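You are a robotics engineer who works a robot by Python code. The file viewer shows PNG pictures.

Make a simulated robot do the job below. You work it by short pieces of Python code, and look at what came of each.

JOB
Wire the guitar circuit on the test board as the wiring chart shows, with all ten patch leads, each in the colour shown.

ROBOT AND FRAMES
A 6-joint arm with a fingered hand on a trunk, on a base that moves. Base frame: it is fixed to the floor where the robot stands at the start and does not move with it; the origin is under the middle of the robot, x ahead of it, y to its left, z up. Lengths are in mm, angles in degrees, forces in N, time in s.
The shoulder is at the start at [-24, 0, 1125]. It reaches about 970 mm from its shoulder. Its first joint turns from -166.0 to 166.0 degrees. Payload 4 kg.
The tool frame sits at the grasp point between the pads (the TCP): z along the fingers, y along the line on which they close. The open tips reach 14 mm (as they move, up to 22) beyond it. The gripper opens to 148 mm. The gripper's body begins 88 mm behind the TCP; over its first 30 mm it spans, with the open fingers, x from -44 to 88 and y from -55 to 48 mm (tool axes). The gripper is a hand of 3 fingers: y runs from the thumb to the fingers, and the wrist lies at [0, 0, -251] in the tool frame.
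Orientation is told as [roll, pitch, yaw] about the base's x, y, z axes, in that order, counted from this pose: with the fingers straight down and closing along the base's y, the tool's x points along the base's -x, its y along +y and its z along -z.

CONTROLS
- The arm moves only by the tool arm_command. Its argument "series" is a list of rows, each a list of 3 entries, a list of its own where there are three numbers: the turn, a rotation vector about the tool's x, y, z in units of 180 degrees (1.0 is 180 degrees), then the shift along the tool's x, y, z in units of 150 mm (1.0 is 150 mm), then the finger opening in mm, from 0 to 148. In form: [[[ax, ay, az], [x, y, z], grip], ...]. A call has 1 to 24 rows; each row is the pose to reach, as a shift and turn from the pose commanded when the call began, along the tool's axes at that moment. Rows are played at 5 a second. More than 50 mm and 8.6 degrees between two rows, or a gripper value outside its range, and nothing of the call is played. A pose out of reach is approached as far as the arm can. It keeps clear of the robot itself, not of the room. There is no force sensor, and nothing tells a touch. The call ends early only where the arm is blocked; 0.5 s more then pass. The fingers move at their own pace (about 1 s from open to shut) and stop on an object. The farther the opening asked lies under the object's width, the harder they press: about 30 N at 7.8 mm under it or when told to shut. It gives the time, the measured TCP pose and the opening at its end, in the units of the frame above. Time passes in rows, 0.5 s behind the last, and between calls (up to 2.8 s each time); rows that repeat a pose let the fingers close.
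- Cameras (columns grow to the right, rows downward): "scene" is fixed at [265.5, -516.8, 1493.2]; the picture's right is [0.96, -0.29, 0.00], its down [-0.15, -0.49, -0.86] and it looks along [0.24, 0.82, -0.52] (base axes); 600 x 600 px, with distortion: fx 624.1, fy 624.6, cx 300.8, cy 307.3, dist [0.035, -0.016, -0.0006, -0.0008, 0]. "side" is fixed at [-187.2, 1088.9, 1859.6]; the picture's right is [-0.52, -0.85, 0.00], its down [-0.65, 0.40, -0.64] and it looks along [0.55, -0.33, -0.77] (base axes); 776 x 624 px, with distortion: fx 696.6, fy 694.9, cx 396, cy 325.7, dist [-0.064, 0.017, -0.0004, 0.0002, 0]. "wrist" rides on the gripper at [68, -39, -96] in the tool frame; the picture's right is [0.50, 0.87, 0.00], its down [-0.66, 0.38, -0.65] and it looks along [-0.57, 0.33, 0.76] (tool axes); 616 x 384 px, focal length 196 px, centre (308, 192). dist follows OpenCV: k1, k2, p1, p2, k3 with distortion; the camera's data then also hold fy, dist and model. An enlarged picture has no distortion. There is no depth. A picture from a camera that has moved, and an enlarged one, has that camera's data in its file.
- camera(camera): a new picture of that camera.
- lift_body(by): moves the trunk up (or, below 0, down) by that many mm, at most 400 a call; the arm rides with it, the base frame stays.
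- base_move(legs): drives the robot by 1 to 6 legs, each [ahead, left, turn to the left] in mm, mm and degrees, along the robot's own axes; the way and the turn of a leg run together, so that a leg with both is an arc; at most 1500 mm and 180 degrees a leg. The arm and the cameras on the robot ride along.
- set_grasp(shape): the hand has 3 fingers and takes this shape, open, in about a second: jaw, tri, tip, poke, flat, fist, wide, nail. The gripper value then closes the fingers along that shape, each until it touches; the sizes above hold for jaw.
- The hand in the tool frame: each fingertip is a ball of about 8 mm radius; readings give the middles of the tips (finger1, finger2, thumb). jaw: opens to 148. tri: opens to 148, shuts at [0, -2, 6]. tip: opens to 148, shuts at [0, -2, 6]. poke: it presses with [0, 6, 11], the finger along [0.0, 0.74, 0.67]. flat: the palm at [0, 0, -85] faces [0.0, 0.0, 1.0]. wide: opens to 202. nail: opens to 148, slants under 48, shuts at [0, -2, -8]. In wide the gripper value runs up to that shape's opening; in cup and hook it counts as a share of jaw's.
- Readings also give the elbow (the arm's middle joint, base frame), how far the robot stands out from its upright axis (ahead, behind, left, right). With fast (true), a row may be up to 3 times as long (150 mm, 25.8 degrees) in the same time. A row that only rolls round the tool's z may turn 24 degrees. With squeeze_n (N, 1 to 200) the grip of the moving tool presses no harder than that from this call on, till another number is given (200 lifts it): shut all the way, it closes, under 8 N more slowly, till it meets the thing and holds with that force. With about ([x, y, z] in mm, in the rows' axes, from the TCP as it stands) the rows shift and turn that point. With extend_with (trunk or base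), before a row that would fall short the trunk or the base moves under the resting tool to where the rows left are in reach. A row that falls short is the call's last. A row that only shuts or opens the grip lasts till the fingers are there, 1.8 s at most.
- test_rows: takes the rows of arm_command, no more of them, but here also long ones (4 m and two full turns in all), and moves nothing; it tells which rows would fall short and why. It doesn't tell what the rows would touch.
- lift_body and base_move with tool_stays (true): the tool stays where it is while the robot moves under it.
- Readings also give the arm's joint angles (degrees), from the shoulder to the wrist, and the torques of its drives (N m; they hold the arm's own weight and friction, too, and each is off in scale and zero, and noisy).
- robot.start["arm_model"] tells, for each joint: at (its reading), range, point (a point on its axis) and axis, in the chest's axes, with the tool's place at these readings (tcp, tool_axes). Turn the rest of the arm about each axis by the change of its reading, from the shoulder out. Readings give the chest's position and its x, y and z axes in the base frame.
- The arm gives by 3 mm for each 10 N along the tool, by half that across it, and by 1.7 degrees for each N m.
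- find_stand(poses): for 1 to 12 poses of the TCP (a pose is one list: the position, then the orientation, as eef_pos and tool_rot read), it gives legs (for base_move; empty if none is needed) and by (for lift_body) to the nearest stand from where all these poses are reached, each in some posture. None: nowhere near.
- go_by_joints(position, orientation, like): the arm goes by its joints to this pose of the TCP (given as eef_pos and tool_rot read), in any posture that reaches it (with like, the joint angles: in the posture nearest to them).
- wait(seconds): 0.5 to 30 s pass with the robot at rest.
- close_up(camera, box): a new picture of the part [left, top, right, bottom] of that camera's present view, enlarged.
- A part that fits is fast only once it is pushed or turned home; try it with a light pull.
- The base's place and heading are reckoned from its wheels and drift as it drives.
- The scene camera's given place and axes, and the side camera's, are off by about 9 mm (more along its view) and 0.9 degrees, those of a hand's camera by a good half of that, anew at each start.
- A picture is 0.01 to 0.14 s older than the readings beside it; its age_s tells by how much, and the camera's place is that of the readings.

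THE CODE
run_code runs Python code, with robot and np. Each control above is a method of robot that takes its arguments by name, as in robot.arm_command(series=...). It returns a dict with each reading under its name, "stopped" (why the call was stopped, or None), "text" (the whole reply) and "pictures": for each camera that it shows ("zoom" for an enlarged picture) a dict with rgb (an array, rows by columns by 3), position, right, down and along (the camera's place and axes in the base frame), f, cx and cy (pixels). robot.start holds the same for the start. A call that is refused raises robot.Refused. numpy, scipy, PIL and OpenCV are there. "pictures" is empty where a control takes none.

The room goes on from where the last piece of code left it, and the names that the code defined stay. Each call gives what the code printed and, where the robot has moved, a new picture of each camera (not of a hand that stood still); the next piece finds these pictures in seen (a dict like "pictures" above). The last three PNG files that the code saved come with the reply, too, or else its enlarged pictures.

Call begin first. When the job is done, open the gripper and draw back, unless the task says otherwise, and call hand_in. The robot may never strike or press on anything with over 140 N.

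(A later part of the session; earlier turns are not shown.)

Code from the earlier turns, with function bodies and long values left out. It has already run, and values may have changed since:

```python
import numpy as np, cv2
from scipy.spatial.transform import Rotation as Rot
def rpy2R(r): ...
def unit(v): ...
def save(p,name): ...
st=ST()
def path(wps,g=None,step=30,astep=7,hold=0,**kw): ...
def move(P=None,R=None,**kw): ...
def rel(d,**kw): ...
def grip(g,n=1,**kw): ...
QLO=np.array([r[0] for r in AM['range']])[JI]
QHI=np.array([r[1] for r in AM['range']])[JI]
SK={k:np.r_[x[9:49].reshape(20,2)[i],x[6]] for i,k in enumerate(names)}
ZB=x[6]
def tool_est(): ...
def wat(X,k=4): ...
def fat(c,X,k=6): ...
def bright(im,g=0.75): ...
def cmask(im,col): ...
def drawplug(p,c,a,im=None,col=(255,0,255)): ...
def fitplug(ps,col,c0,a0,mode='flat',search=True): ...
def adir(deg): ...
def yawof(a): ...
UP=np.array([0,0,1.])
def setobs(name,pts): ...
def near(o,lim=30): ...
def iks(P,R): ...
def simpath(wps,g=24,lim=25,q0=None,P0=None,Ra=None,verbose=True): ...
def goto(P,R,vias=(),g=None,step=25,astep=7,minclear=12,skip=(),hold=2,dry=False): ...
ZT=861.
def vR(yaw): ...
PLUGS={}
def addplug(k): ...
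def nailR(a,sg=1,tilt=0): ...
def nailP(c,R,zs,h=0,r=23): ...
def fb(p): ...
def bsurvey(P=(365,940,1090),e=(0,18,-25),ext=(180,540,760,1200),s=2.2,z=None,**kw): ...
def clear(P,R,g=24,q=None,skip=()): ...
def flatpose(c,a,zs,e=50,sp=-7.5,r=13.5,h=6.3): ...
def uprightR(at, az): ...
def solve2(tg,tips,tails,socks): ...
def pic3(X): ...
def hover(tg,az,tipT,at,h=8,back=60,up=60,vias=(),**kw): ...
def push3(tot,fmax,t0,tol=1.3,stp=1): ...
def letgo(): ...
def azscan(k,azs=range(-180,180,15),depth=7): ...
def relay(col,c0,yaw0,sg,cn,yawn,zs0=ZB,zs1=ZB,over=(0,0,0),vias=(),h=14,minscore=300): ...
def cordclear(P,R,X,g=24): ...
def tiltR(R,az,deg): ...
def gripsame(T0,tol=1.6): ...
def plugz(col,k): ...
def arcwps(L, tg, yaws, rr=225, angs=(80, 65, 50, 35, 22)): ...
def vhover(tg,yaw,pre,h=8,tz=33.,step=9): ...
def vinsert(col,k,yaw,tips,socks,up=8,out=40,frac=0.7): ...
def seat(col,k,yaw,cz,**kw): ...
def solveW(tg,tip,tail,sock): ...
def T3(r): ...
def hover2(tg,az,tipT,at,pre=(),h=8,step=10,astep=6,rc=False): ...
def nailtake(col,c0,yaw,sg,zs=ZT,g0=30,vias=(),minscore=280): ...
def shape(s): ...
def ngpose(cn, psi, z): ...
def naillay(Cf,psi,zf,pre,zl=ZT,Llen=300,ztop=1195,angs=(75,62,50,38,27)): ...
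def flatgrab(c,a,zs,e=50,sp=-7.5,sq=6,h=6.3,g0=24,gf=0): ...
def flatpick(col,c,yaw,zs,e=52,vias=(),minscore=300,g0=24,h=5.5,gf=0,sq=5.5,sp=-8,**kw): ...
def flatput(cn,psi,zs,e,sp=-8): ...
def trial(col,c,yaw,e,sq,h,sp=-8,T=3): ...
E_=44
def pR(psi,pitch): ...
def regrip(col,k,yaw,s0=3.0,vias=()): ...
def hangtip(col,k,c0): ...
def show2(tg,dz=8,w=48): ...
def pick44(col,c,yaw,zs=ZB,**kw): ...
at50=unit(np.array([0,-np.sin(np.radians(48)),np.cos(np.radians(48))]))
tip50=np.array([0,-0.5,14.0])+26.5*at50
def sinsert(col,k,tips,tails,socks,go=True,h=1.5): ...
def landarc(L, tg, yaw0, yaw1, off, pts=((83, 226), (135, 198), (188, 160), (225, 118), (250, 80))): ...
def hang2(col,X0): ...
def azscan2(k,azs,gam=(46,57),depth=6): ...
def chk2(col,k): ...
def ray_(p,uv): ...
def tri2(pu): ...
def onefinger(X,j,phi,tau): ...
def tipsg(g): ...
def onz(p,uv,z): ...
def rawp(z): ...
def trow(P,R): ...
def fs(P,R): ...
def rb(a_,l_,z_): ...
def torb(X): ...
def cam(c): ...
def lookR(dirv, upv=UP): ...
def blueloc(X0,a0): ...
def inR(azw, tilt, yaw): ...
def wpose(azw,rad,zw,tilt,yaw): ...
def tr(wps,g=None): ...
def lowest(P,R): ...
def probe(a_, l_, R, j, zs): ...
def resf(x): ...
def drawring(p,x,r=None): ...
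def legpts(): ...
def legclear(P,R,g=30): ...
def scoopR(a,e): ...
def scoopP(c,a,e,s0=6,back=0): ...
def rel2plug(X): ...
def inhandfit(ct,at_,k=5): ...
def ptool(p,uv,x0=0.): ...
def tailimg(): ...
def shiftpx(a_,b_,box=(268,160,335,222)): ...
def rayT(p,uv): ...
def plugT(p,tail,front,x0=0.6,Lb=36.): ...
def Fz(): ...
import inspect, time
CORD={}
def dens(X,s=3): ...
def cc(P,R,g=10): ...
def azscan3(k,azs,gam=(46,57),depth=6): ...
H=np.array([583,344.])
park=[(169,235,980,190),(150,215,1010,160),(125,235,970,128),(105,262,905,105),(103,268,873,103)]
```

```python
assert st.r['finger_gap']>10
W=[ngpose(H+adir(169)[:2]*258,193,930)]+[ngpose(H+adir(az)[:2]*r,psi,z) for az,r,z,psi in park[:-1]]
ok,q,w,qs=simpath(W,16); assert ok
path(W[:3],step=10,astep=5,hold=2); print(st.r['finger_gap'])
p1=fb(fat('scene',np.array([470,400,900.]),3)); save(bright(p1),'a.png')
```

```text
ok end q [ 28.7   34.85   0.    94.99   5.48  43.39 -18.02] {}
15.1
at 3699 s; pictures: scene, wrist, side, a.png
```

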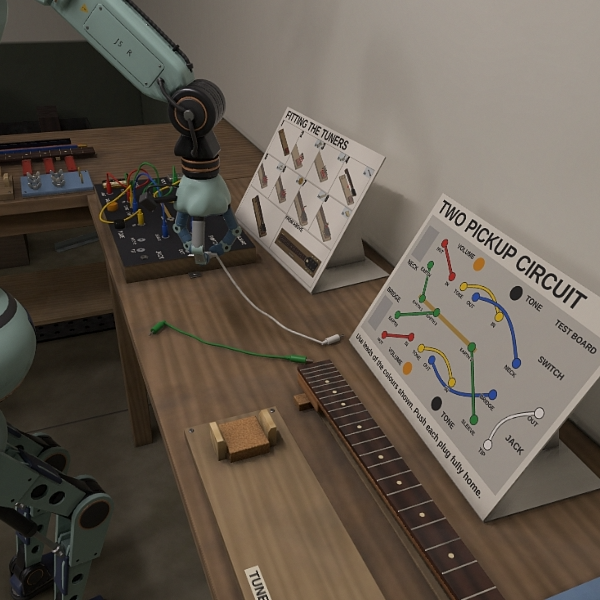

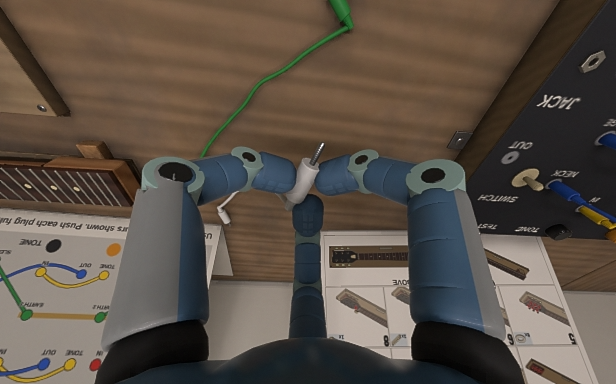

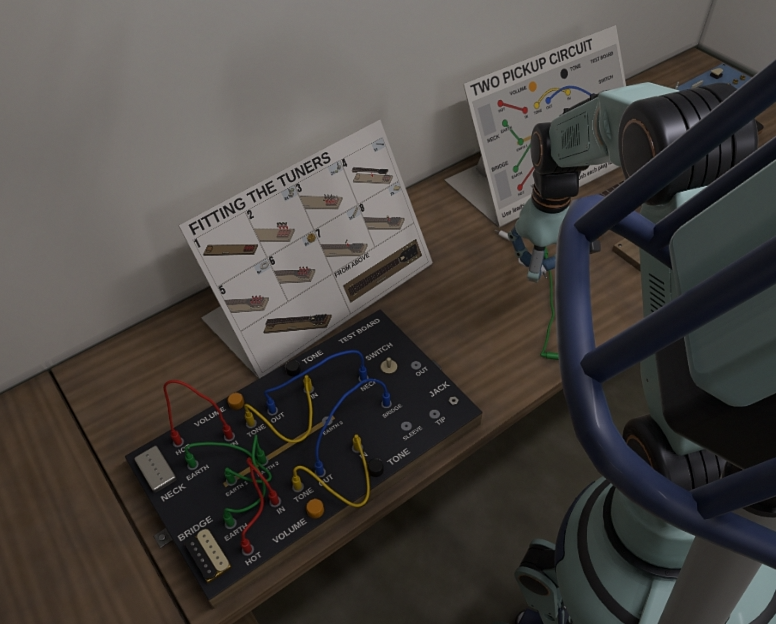

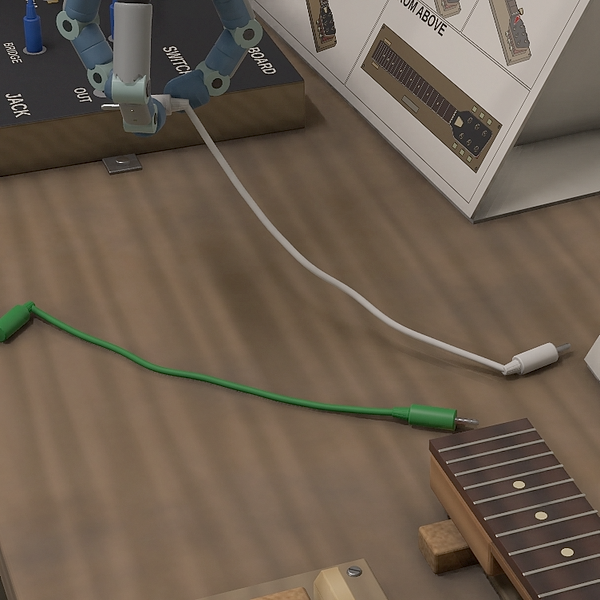

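```python
path(W[3:],step=10,astep=5,hold=1); print(st.r['finger_gap'])
Cw=H+adir(104)[:2]*264
P,R=ngpose(Cw,104,ZT+6); move(P+UP*5,R,step=6); move(P+UP*1.0,R,step=2,hold=1)
grip(20,2); grip(30,2); rel([0,0,45],step=10,hold=1); grip(70,2)
cn=np.r_[Cw,ZT+6]; p=wat(cn,3); cW,aW,s=fitplug([p],'white',cn,adir(104),'flat'); print(cW,yawof(aW),s); save(drawplug(p,cW,aW),'a.png')
rel([0,0,80],step=15,hold=1)
```

```text
15.0
[521.14 598.12 867.  ] 110.0424001150967 282.9100400860133
at 3713 s; pictures: scene, wrist, side, a.png
```

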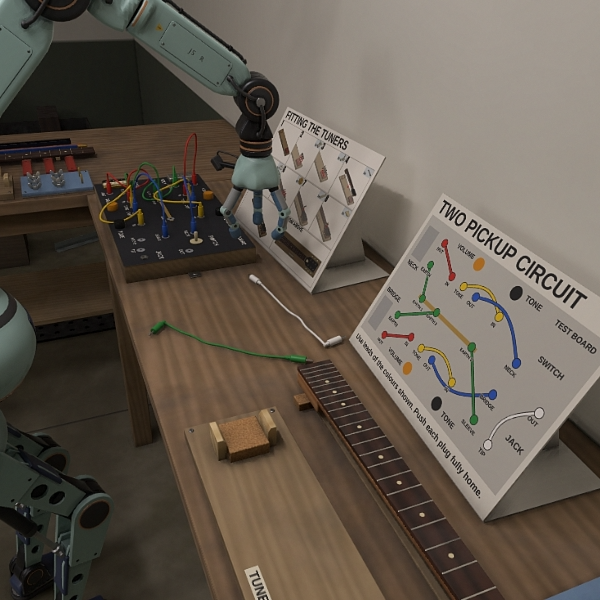

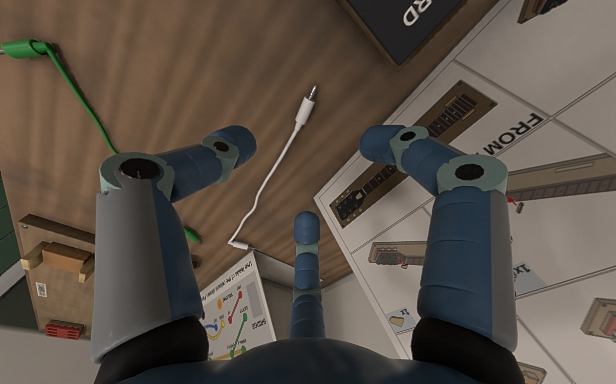

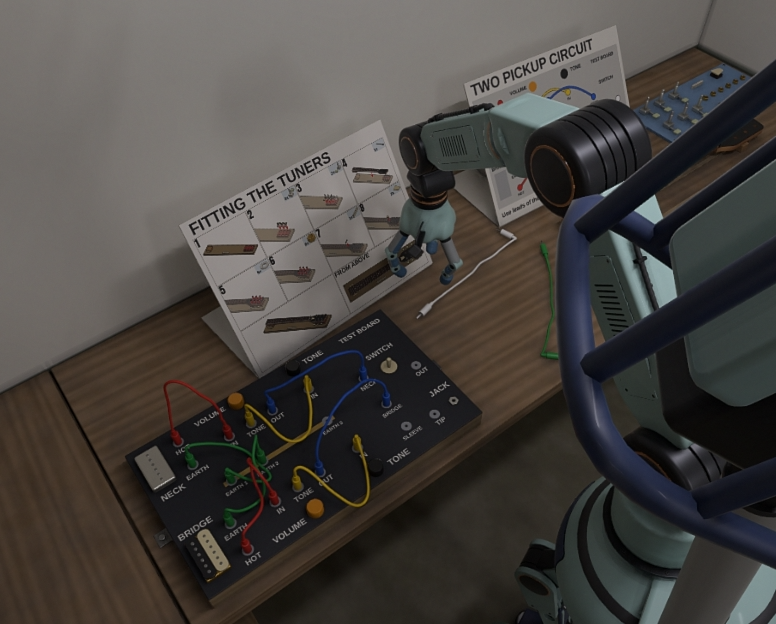

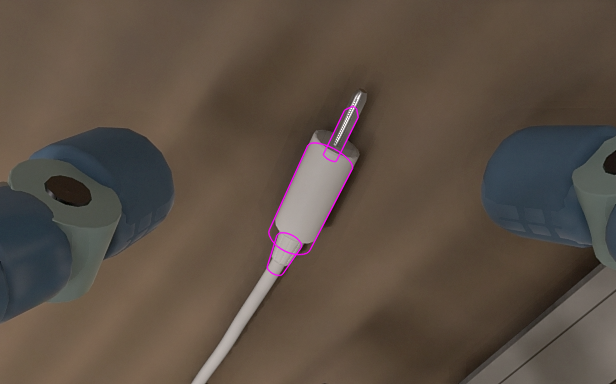

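```python
for sg in (1,-1):
    c0=np.array([310,467,ZT+6.]); R=nailR(adir(-137),sg); P=nailP(c0,R,ZT,0); st.ng=(c0,-137,P,R,sg)
    print(sg,[( [q[[3,5,6]].round().tolist() for q in iks(*ngpose(xy,psi,z)) if q[5]>0],{k:round(v[0]) for k,v in near(clear(*ngpose(xy,psi,z),30),40).items()},cc(*ngpose(xy,psi,z),30)) for xy,psi,z in (((310,467),-137,867),((310,467),-137,925),((350,712),115,907))])
```

```text
1 [([[135.0, 18.0, -171.0]], {'tedge': 2, 'table': 4}, {}), ([[134.0, 27.0, -165.0]], {}, {}), ([[125.0, 28.0, -9.0]], {'plugs': -3, 'board': 4, 'switch': 40}, {'blueB': (-3, 'f0')})]
-1 [([[133.0, 19.0, 9.0]], {'table': 4, 'tedge': 7}, {}), ([[133.0, 28.0, 15.0]], {}, {}), ([[127.0, 27.0, 170.0]], {'board': 4, 'switch': 13}, {})]
at 3713 s; pictures: none, as the robot has not moved
```

```python
sg=1; c0=np.array([310,467,ZT+6.]); R=nailR(adir(-137),sg); P=nailP(c0,R,ZT,0); st.ng=(c0,-137,P,R,sg)
for xy in ((345,698),(355,697),(365,697),(340,705)):
  for psi in (115,130,140):
    Pn,Rn=ngpose(xy,psi,907); Pp,Rp=flatpose(np.r_[xy,907.],adir(psi),ZB,44)
    print(xy,psi,{k:round(v[0]) for k,v in near(clear(Pn,Rn,30),30).items()},cc(Pn,Rn,30),'| pick',{k:round(v[0]) for k,v in near(clear(Pp,Rp,24),30).items()},[q[[3,4,5,6]].round().tolist() for q in iks(Pp,Rp) if q[5]>0])
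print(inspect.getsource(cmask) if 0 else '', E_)
```

```text
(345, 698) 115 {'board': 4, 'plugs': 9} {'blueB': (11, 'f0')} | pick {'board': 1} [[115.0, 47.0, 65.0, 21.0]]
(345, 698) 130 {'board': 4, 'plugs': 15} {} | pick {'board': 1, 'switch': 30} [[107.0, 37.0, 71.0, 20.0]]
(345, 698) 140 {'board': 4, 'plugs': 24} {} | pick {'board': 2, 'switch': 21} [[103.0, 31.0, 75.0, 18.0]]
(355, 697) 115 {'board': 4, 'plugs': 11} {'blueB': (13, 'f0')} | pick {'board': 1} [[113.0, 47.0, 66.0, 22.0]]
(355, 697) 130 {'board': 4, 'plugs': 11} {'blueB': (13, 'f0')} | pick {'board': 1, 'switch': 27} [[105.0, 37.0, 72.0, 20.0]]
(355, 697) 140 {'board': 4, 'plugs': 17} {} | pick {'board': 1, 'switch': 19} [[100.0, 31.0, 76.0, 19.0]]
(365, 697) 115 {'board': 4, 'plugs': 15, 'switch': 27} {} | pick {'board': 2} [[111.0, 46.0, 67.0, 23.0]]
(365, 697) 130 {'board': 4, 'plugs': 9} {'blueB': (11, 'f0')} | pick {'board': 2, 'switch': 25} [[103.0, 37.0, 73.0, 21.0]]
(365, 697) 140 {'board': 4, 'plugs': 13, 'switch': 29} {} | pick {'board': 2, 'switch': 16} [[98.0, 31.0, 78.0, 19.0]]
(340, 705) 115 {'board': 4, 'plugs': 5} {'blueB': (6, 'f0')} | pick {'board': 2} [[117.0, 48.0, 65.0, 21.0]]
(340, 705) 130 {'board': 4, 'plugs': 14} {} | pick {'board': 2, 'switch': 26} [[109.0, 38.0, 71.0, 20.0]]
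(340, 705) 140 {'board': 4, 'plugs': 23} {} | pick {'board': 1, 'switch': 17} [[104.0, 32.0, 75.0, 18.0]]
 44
at 3713 s; pictures: none, as the robot has not moved
```

```python
c,a=nailtake('green',(310,467),-137,1,vias=[[400,520,1020]])
```

```text
ok end q [  49.84   14.49    0.    134.26   13.4    26.79 -165.14] {}
plug [307.75 468.08 867.  ] yaw -129.9 score 361 {'tedge': (1.7, 'tip1'), 'table': (3.2, 'f0')} q [  49.6   14.5    0.   134.5   12.4   26.5 -164.4]
recal [ 0.17  0.95 -0.4 ] [0.42 0.33 0.5 ] [-0.29  0.17  0.14] [0.03 0.03 0.  ]
down [-0.51  0.52  0.45] [8.49 8.18 6.81]
shut 14.1 [[11.3, 6.9, -9.2], [-11.9, 6.4, -9.1], [-0.2, -16.3, -8.1]] [-0.51  0.52  0.65]
lifted [[11.1, 5.9, -8.8], [-11.9, 6.4, -9.1], [-1.0, -16.2, -8.9]] 14.5
at 3727 s; pictures: scene, wrist, side, a.png, b.png
```

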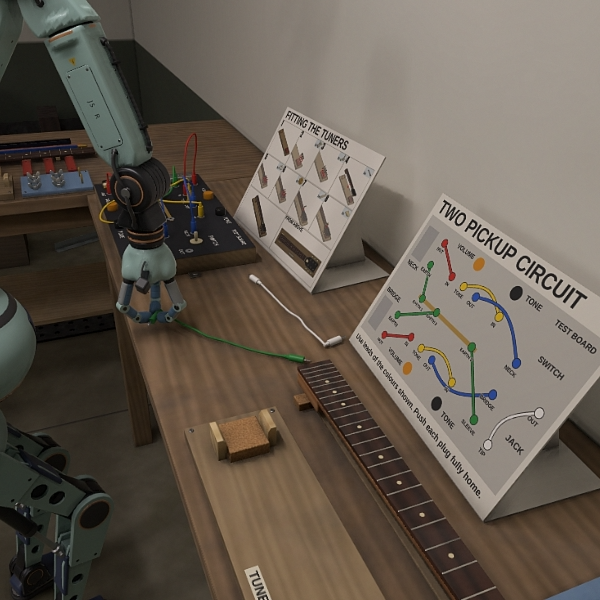

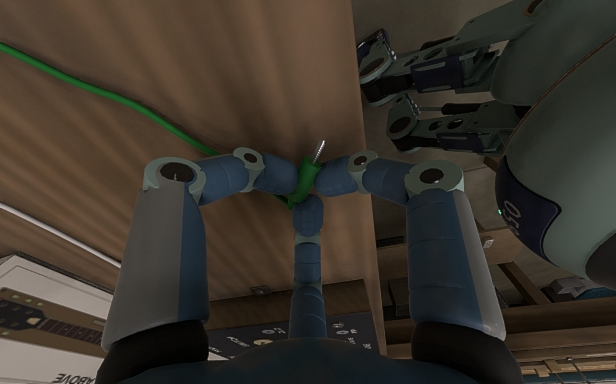

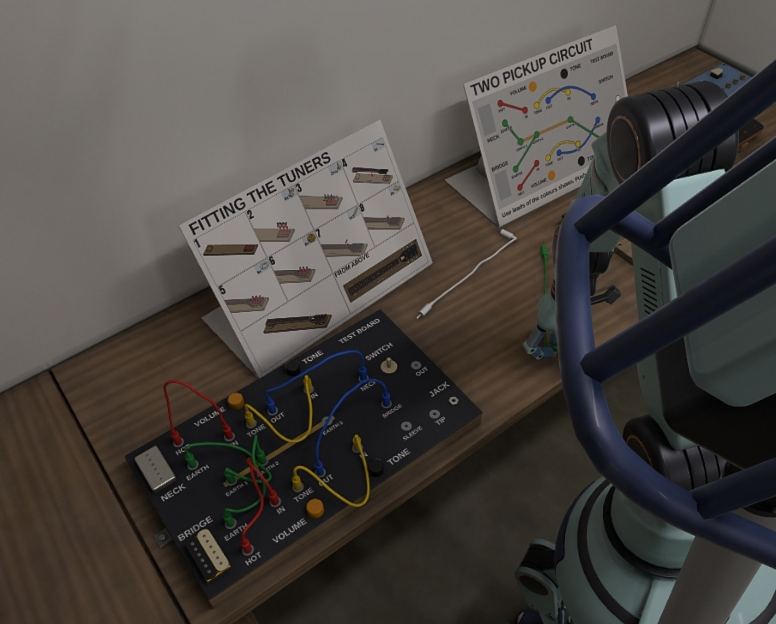

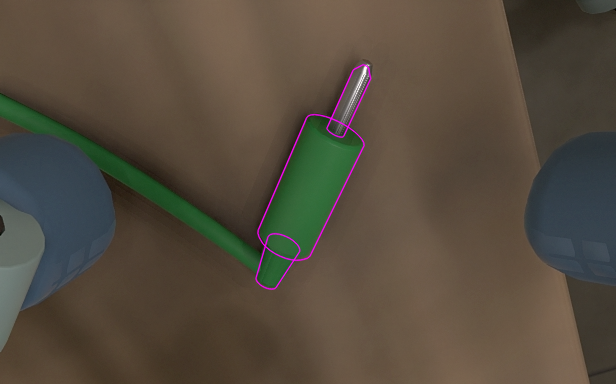

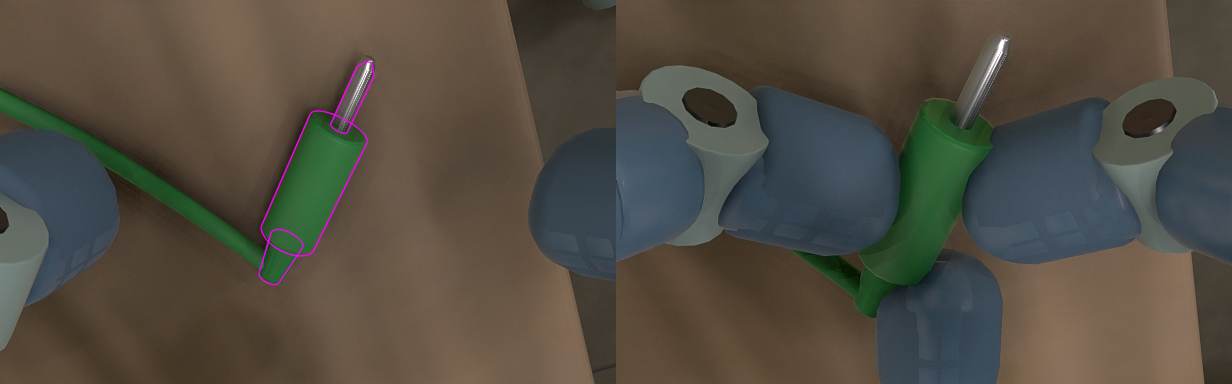

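```python
assert st.r['finger_gap']>10
W=[ngpose(xy,psi,z) for xy,psi,z in (((325,480),215,925),((350,520),175,950),((365,590),140,955),((355,660),130,950),((345,700),130,938))]
ok,q,w,qs=simpath(W,16); assert ok
path(W,step=9,astep=5,hold=2); print(st.r['finger_gap']); assert st.r['finger_gap']>8
Cf=(345,700); psi=130
P,R=ngpose(Cf,psi,ZB+6); move(P+UP*5,R,step=6); move(P+UP*1.0,R,step=2,hold=1)
grip(20,2); grip(30,2); rel([0,-8,45],step=10,hold=1); grip(50,2)
cn=np.r_[Cf,ZB+6]; p=wat(cn,3); c,a,s=fitplug([p],'green',cn,adir(psi),'flat'); print(c,yawof(a),s); save(drawplug(p,c,a),'a.png')
```

```text
ok end q [ 12.5   13.89   0.   126.43   3.2   32.05 -25.65] {}
14.5
[350.78 709.65 907.11] 117.04234574122515 381.6628530377119
at 3741 s; pictures: scene, wrist, side, a.png
```

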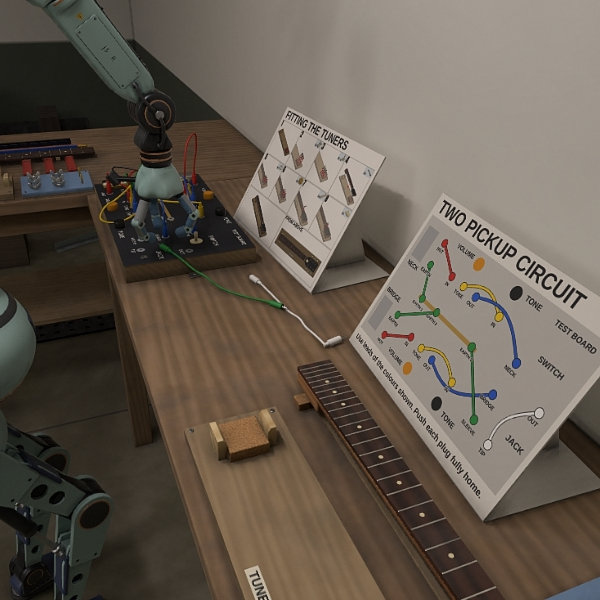

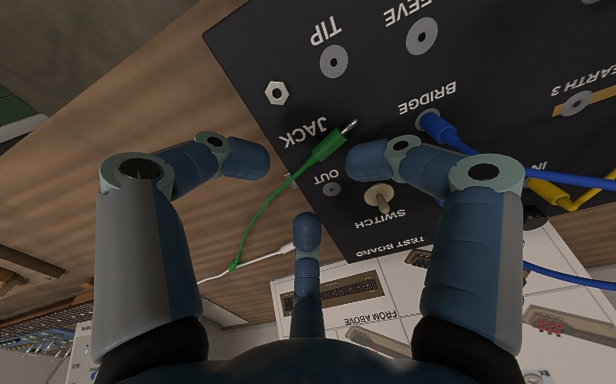

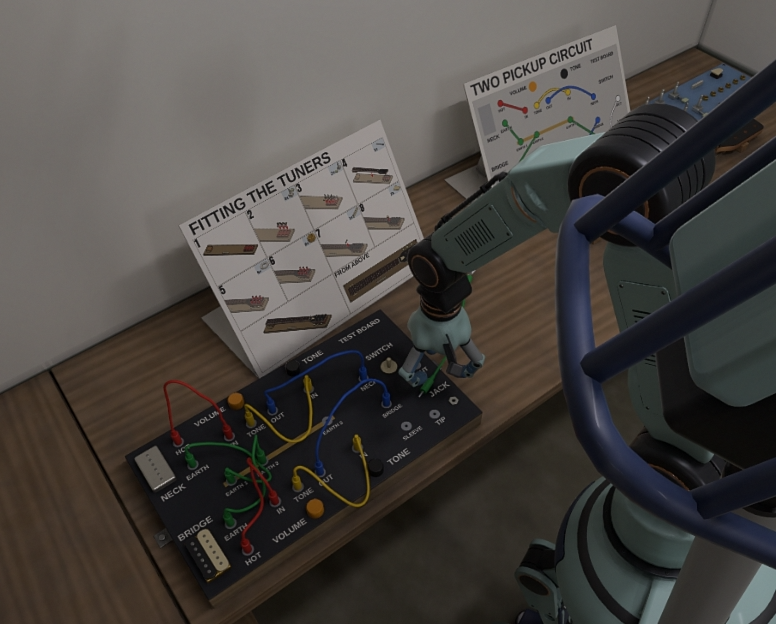

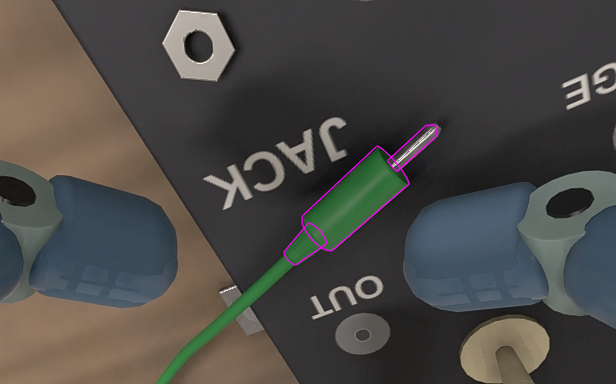

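```python
move(st.Pc+np.array([10,-45,70]),step=15,hold=1); shape('tri')
p0=fb(fat('scene',np.array([520,480,867.]),6)); save(bright(p0),'c.png')
ok=pick44('green',c[:2],yawof(a),zs=ZB,minscore=250); print(ok)
```

```text
pre {'board': (-0.1, 'f0')} [array([  35.,   34.,    0.,  113., -134.,  -66., -158.]), array([ 35.,  34.,   0., 113.,  46.,  66.,  22.])]
  ok end q [ 37.46  28.66   0.   110.82  42.67  72.52  26.33] {}
plug [350.96 707.97 907.11] yaw 117.3 score 414 {'board': (-0.1, 'f1')} q [ 37.8  28.7   0.  111.3  42.7  72.3  25.9]
recal [-0.75 -1.13 -0.25] [0.23 0.74 0.29] [ 0.1   0.02 -0.21] [0.02 0.04 0.  ]
again [351.13 707.74 907.11] 117.43475013338501
bias [0.2 0.5 0.8] tips z [ 9.   7.9 28.6]
shut [[12.0, 5.1, 3.8], [-12.2, 5.1, 4.2], [-0.6, -13.5, 3.9]] tips z [ 7.8  7.5 21.1]
lifted [[12.0, 5.1, 3.8], [-11.7, 6.1, 4.4], [-0.6, -13.5, 3.9]]
True
at 3771 s; pictures: scene, wrist, side, c.png, a.png, b.png
```

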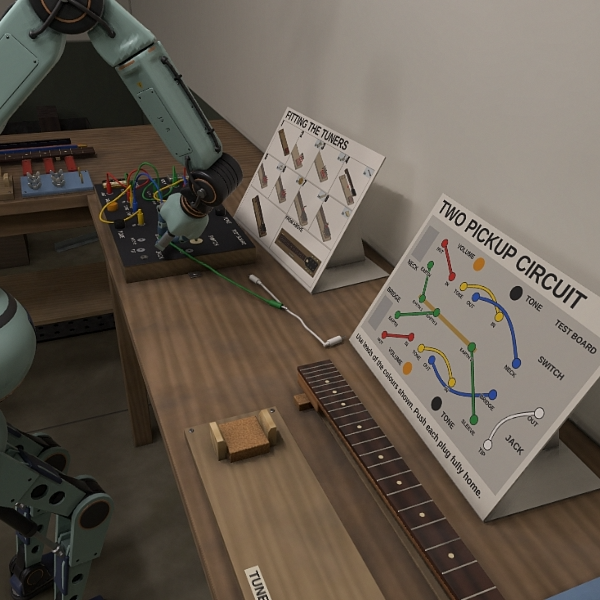

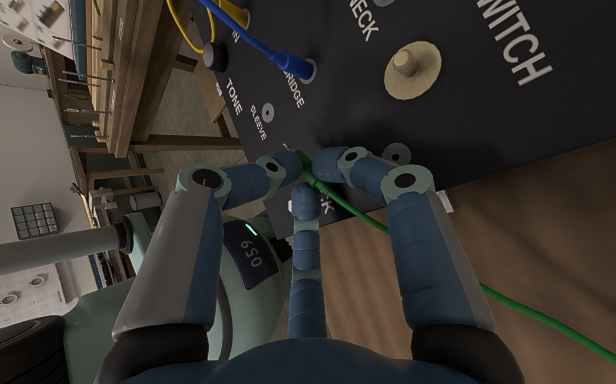

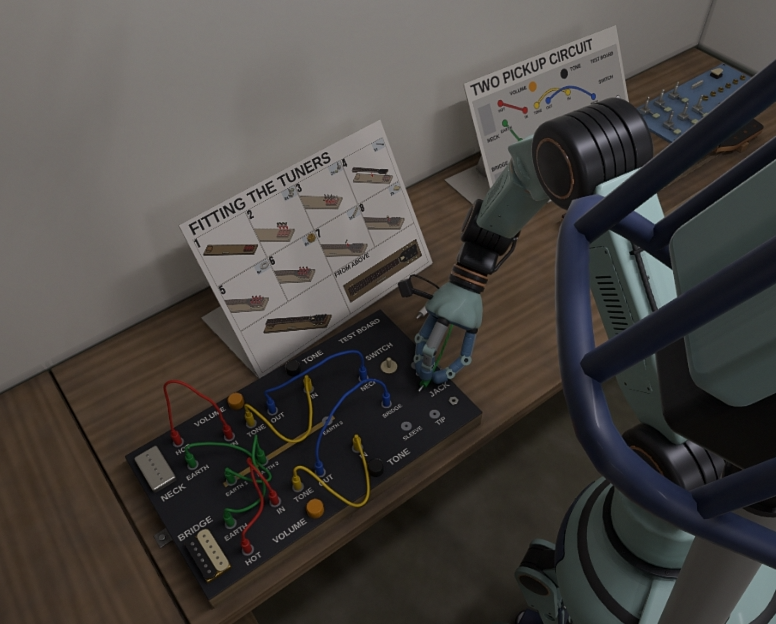

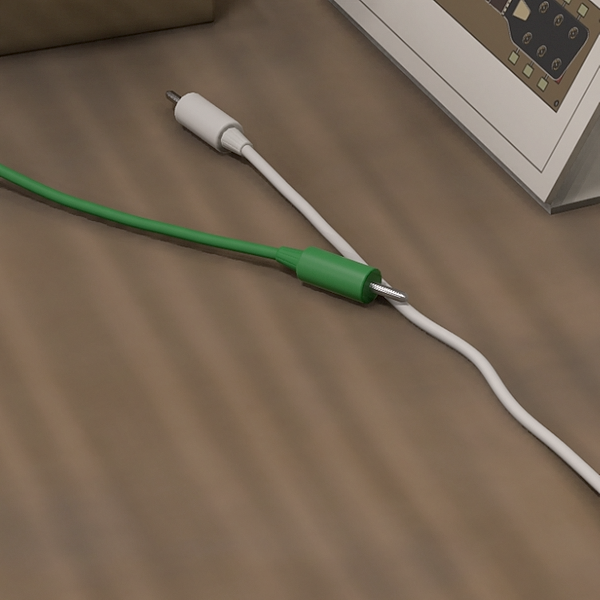

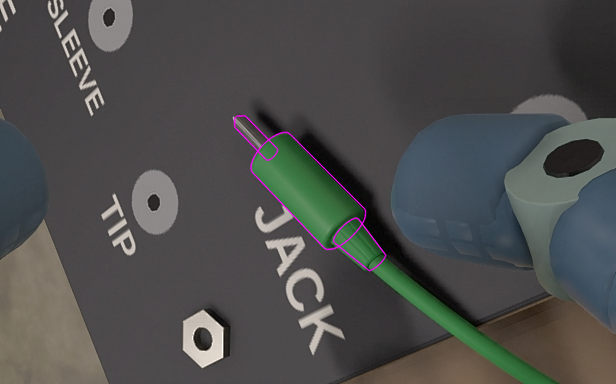

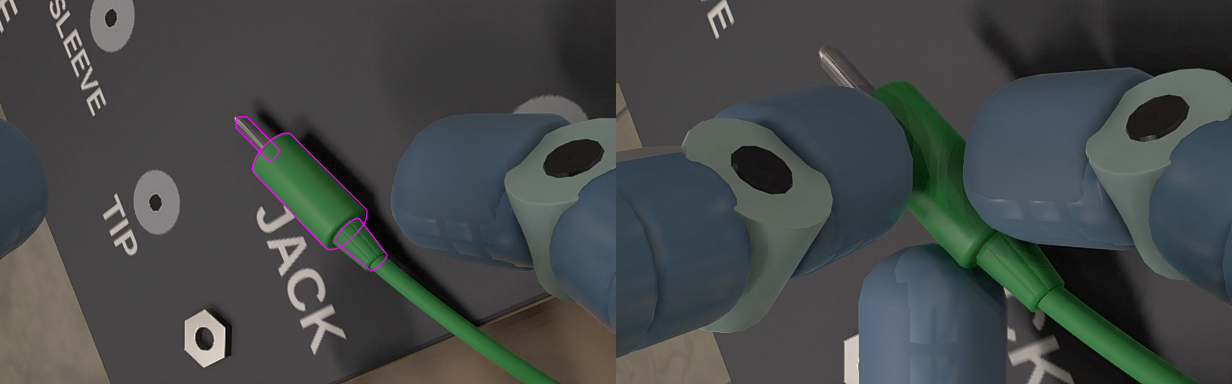

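```python
print(tip50,at50,st.Pc)
tg=SK['SLEEVE']; az=138
pre=[(np.array([345,718,945.]),pR(120,0)),(np.array([325,735,955.]),pR(130,25)),(np.array([308,760,960.]),pR(138,58))]
Rv=uprightR(at50,az); Pv=tg+[0,0,9]-Rv@tip50
for P,R in pre+[(Pv+UP*14,Rv),(Pv,Rv),(Pv-UP*16,Rv)]:
    print(P.round(),{k:round(v[0]) for k,v in near(clear(P,R,10),30).items()},cc(P,R),[q[[3,4,5,6]].round().tolist() for q in iks(P,R) if q[5]>0])
ok,q,w,qs=simpath(pre+[(Pv+UP*14,Rv),(Pv,Rv)],10); print(ok)
```

```text
[  0.   -20.19  31.73] [ 0.   -0.74  0.67] [354.87 701.88 934.74]
[345. 718. 945.] {} {} [[114.0, 45.0, 68.0, 24.0]]
[325. 735. 955.] {} {} [[122.0, 28.0, 49.0, 40.0]]
[308. 760. 960.] {} {} [[131.0, -23.0, 33.0, 98.0]]
[298. 785. 960.] {} {} [[131.0, -64.0, 59.0, 156.0]]
[298. 785. 946.] {'knobs': 22, 'board': 25} {} [[131.0, -65.0, 58.0, 159.0]]
[298. 785. 930.] {'board': 9, 'knobs': 13, 'plugs': 27} {} [[131.0, -66.0, 57.0, 161.0]]
  ok end q [-31.54  23.01   0.   130.72 -64.92  58.32 158.51] {'knobs': (21.9, 'f2')}
True
at 3771 s; pictures: none, as the robot has not moved
```

```python
hover2(tg,az,tip50,at50,pre,h=9)
```

```text
ok end q [-31.55  23.03   0.   130.5  -64.81  58.4  158.3 ] {'knobs': (21.4, 'f2')}
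[[12.9, 5.0, 5.0], [-11.2, 5.0, 3.9], [-0.4, -11.7, 4.4]] [1.1 0.1 1.1] [-31.7  22.7   0.  131.  -65.   58.2 158.5]
at 3778 s; pictures: scene, wrist, side, a.png
```

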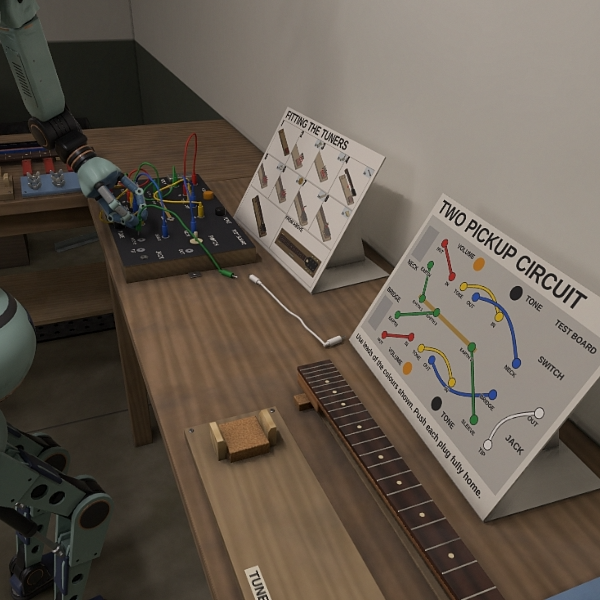

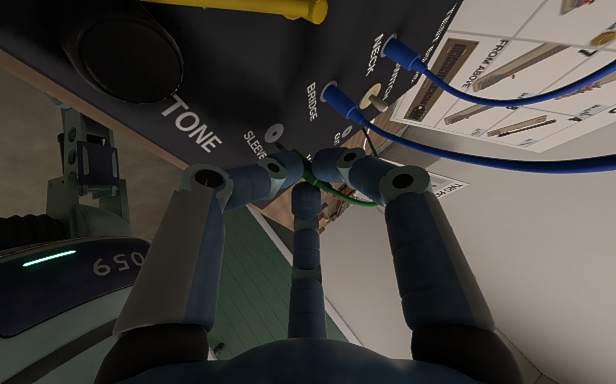

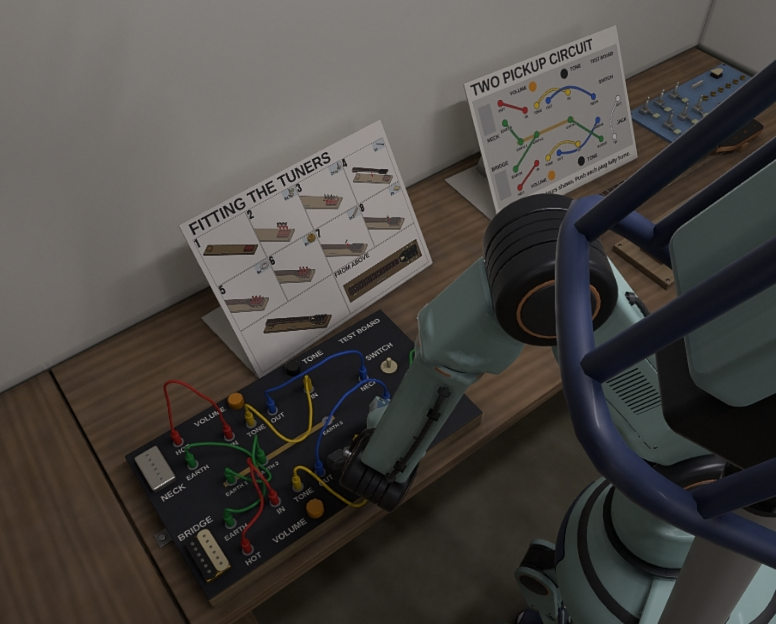

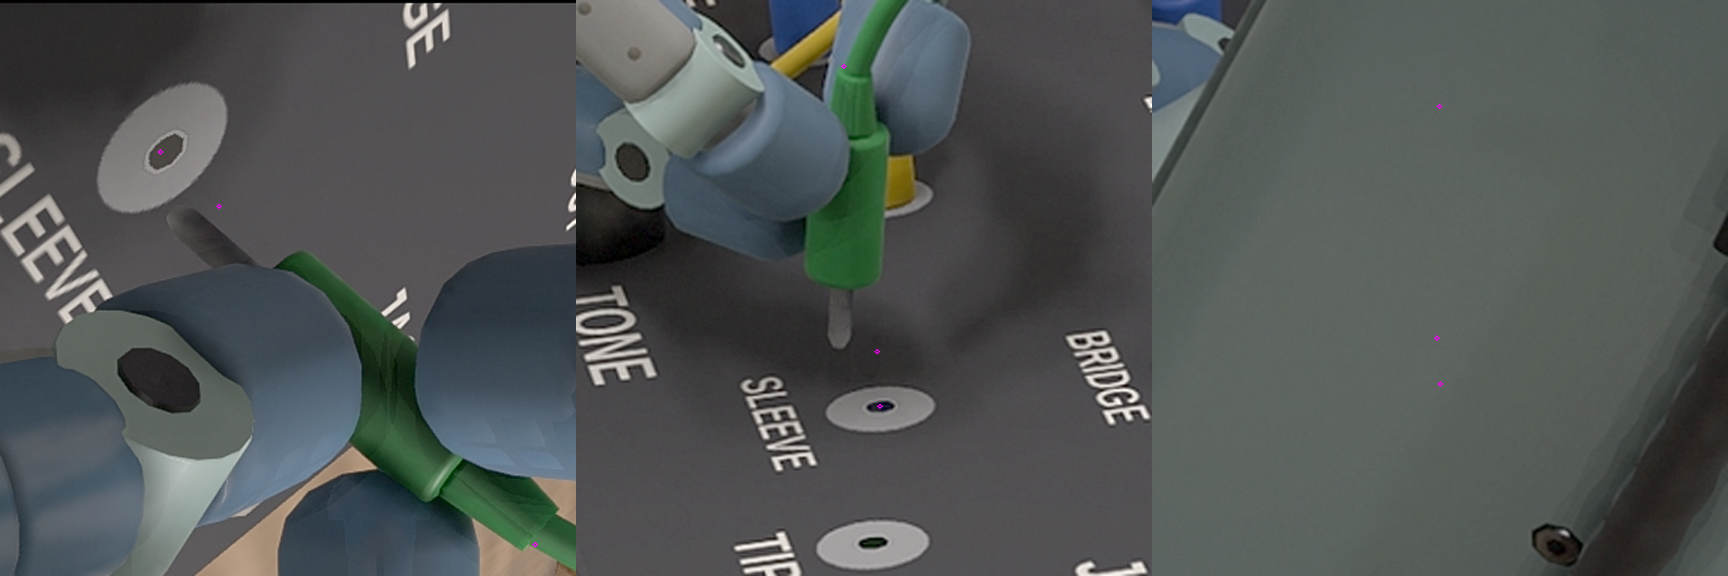

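```python
tips=[(172,211),(839,348),None]; tails=[(541,528),(854,74),None]; socks=[(165,151),(880,407),None]
X,tt,at=solve2(tg,tips,tails,socks)
def aimpose(tg,X,tt,at,h):
    P,R=tool_est(); aw=R@at; v=np.cross(aw,-UP); D=Rot.from_rotvec(unit(v)*np.arcsin(np.linalg.norm(v))).as_matrix()
    dP=(tg+[0,0,h])-X+(R@tt-D@R@tt); return st.Pc+dP,D@st.Rc
for h in (1.5,-8):
    P,R=aimpose(tg,X,tt,at,h); print(P.round(),{k:(round(v[0]),v[1]) for k,v in near(clear(P,R,10),30).items()},cc(P,R),[q[[3,4,5,6]].round().tolist() for q in iks(P,R) if q[5]>0])
```

```text
tip-tg [-5.16  4.2   9.17] [0.05 0.05] tail-tg [ 1.97 -0.42 57.87] [0.06 0.06] len 49.4 axis [-0.14  0.09 -0.99] tool [ -0.81 -25.16  26.82] [-0.03 -0.84  0.53]
[298. 786. 938.] {'board': (9, 'f2'), 'knobs': (13, 'f2'), 'plugs': (24, 'cam')} {} [[130.0, -69.0, 66.0, 169.0]]
[298. 786. 929.] {'board': (-1, 'f2'), 'knobs': (10, 'f2'), 'plugs': (20, 'cam')} {} [[129.0, -70.0, 66.0, 170.0]]
at 3778 s; pictures: none, as the robot has not moved
```

```python
c=sinsert('green','SLEEVE',tips,tails,socks); print(c)
```

```text
tip-tg [-5.16  4.2   9.17] [0.05 0.05] tail-tg [ 1.97 -0.42 57.87] [0.06 0.06] len 49.4 axis [-0.14  0.09 -0.99] tool [ -0.81 -25.16  26.82] [-0.03 -0.84  0.53]
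-1 z 937.5 F -1.2 dtips 0.0 | -2 z 935.5 F -1.0 dtips 0.0 | -3 z 935.4 F -1.6 dtips 0.0 | -4 z 935.5 F -0.4 dtips 0.0 | 
-1 z 933.6 F -0.0 dtips 1.6 | -2 z 932.9 F 0.5 dtips 1.6 | -3 z 932.4 F 1.4 dtips 2.6 | 
depth 7.0 [[10.3, 5.9, 5.7], [-10.9, 6.6, 3.8], [-0.4, -11.7, 4.4]]
open [[20.0, 11.7, 5.8], [-19.8, 10.7, 6.2], [-0.6, -23.1, 5.1]] [0.41 0.07 1.85]
SLEEVE centre [ 2.3 -2.9 23.3] axis [-0.1   0.09 -0.99] score 296
[307.69 775.71 924.43]
at 3788 s; pictures: scene, wrist, side, b.png, a.png
```

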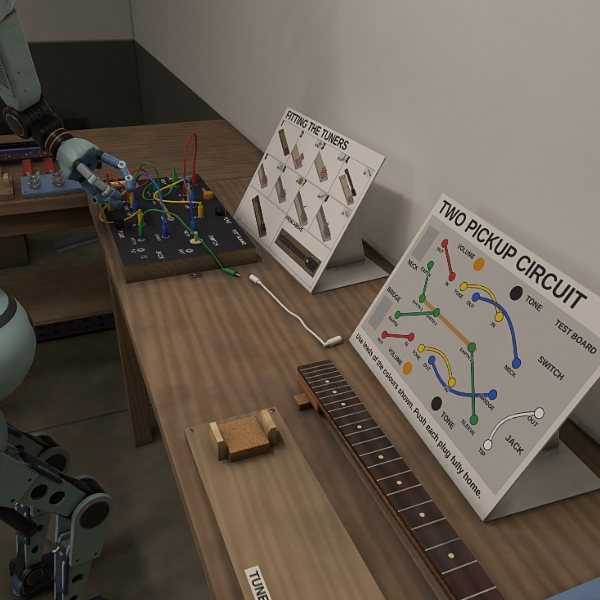

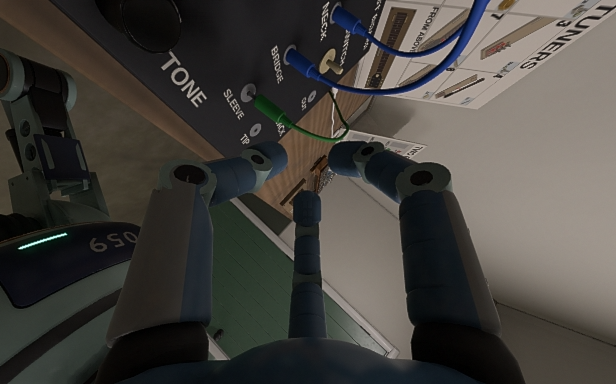

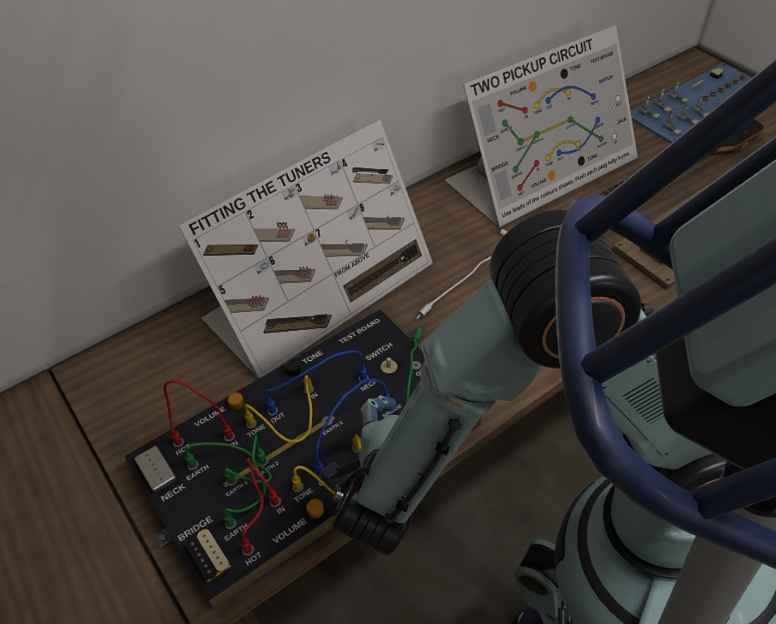

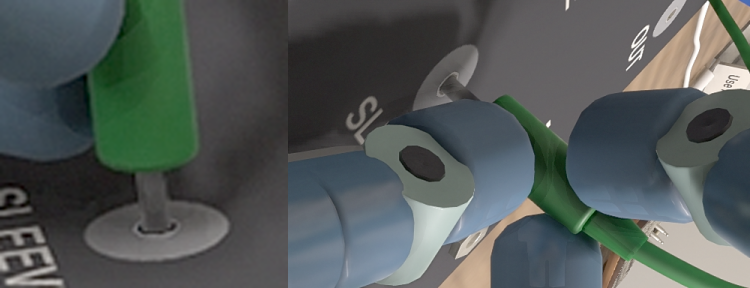

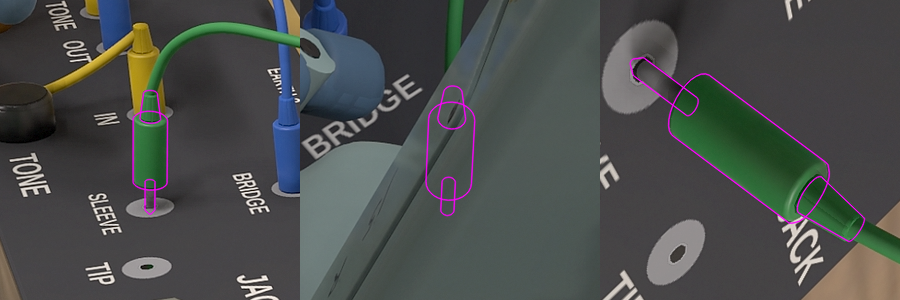

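```python
move(st.Pc+[0,0,60],step=12,hold=1)
seat('green','SLEEVE',-103,24.0,vias=[[295,790,1070]],up=65); addplug('SLEEVE')
```

```text
clear {}
  ok end q [ -1.15   2.8    0.   123.88  -0.21  45.47  43.73] {}
err [-0.3  0.6  0.9]
shut [[5.8, 3.0, 3.8], [-5.3, 2.2, 5.0], [0.1, -1.1, 4.0]]
11.8:5 11.4:9 6.0:0 4.5:1 2.1:-0 -0.2:0 -1.8:-1 -2.7:1 -6.3:-0 [[5.8, 3.0, 3.8], [-4.7, 4.0, 5.1], [0.1, -1.1, 4.0]]
open [[20.0, 13.3, 5.6], [-20.8, 12.9, 5.4], [0.4, -24.8, 6.3]] [ 0.7 -0.5  0.9]
SLEEVE centre [-21.01 -22.66  33.37] axis [ 0.44 -0.31 -0.84] score -35
at 3809 s; pictures: scene, wrist, side, a.png
```

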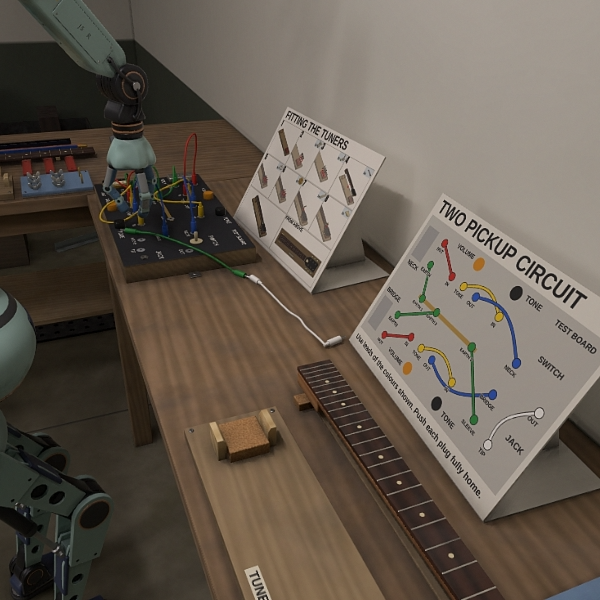

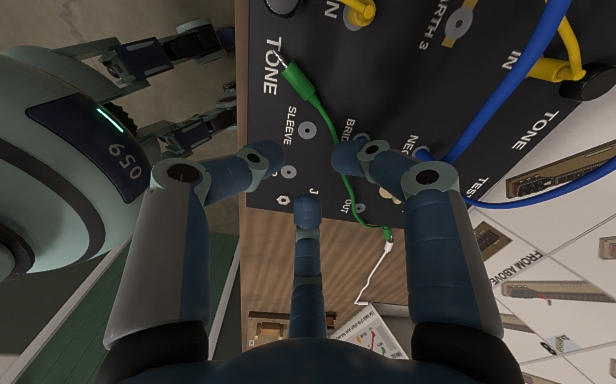

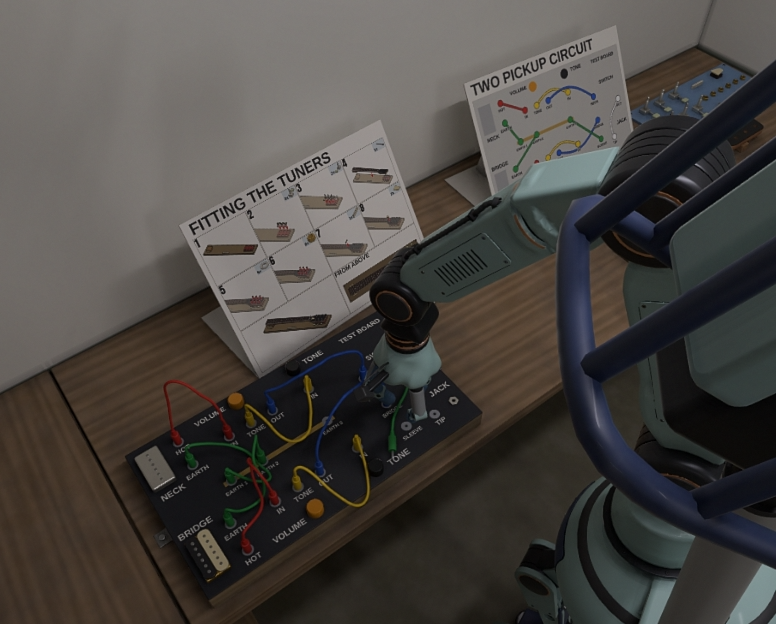

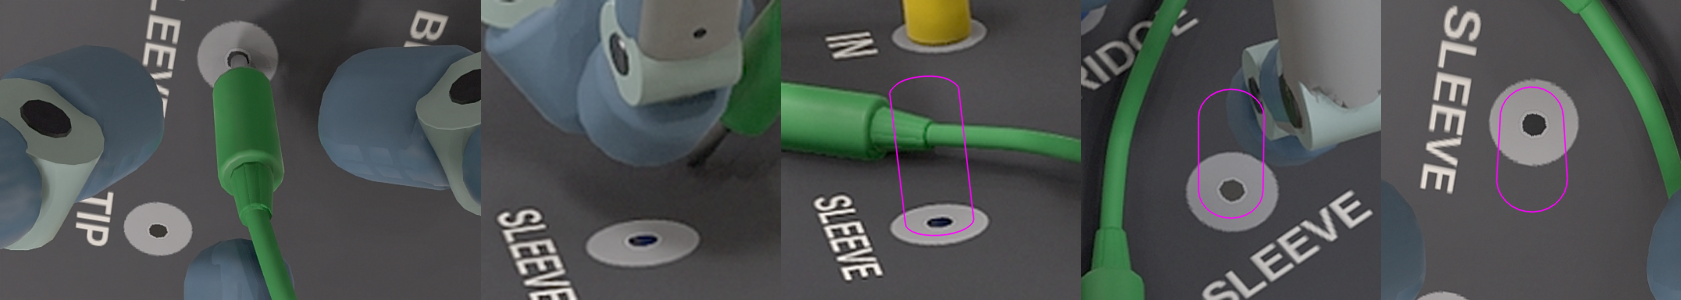

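```python
del PLUGS['SLEEVE']; setobs('plugs',np.vstack(list(PLUGS.values())))
p=wat(np.array([290,815,907.]),3); c,a,s=fitplug([p],'green',np.array([290,815,907.]),adir(130),'flat'); print(c,yawof(a),s); save(drawplug(p,c,a),'a.png')
rel([0,0,90],step=15,hold=1)
T=bsurvey(P=(400,690,1090),e=(0,15,-30),ext=(230,620,480,900),s=2.0); save(T[1],'b.png')
```

```text
[287.92 815.05 907.  ] 149.24684083272552 559.7031773279238
  ok end q [ 22.52  12.04   0.    98.76  12.38  74.47 -57.84] {}
at 3816 s; pictures: scene, wrist, side, a.png, b.png
```

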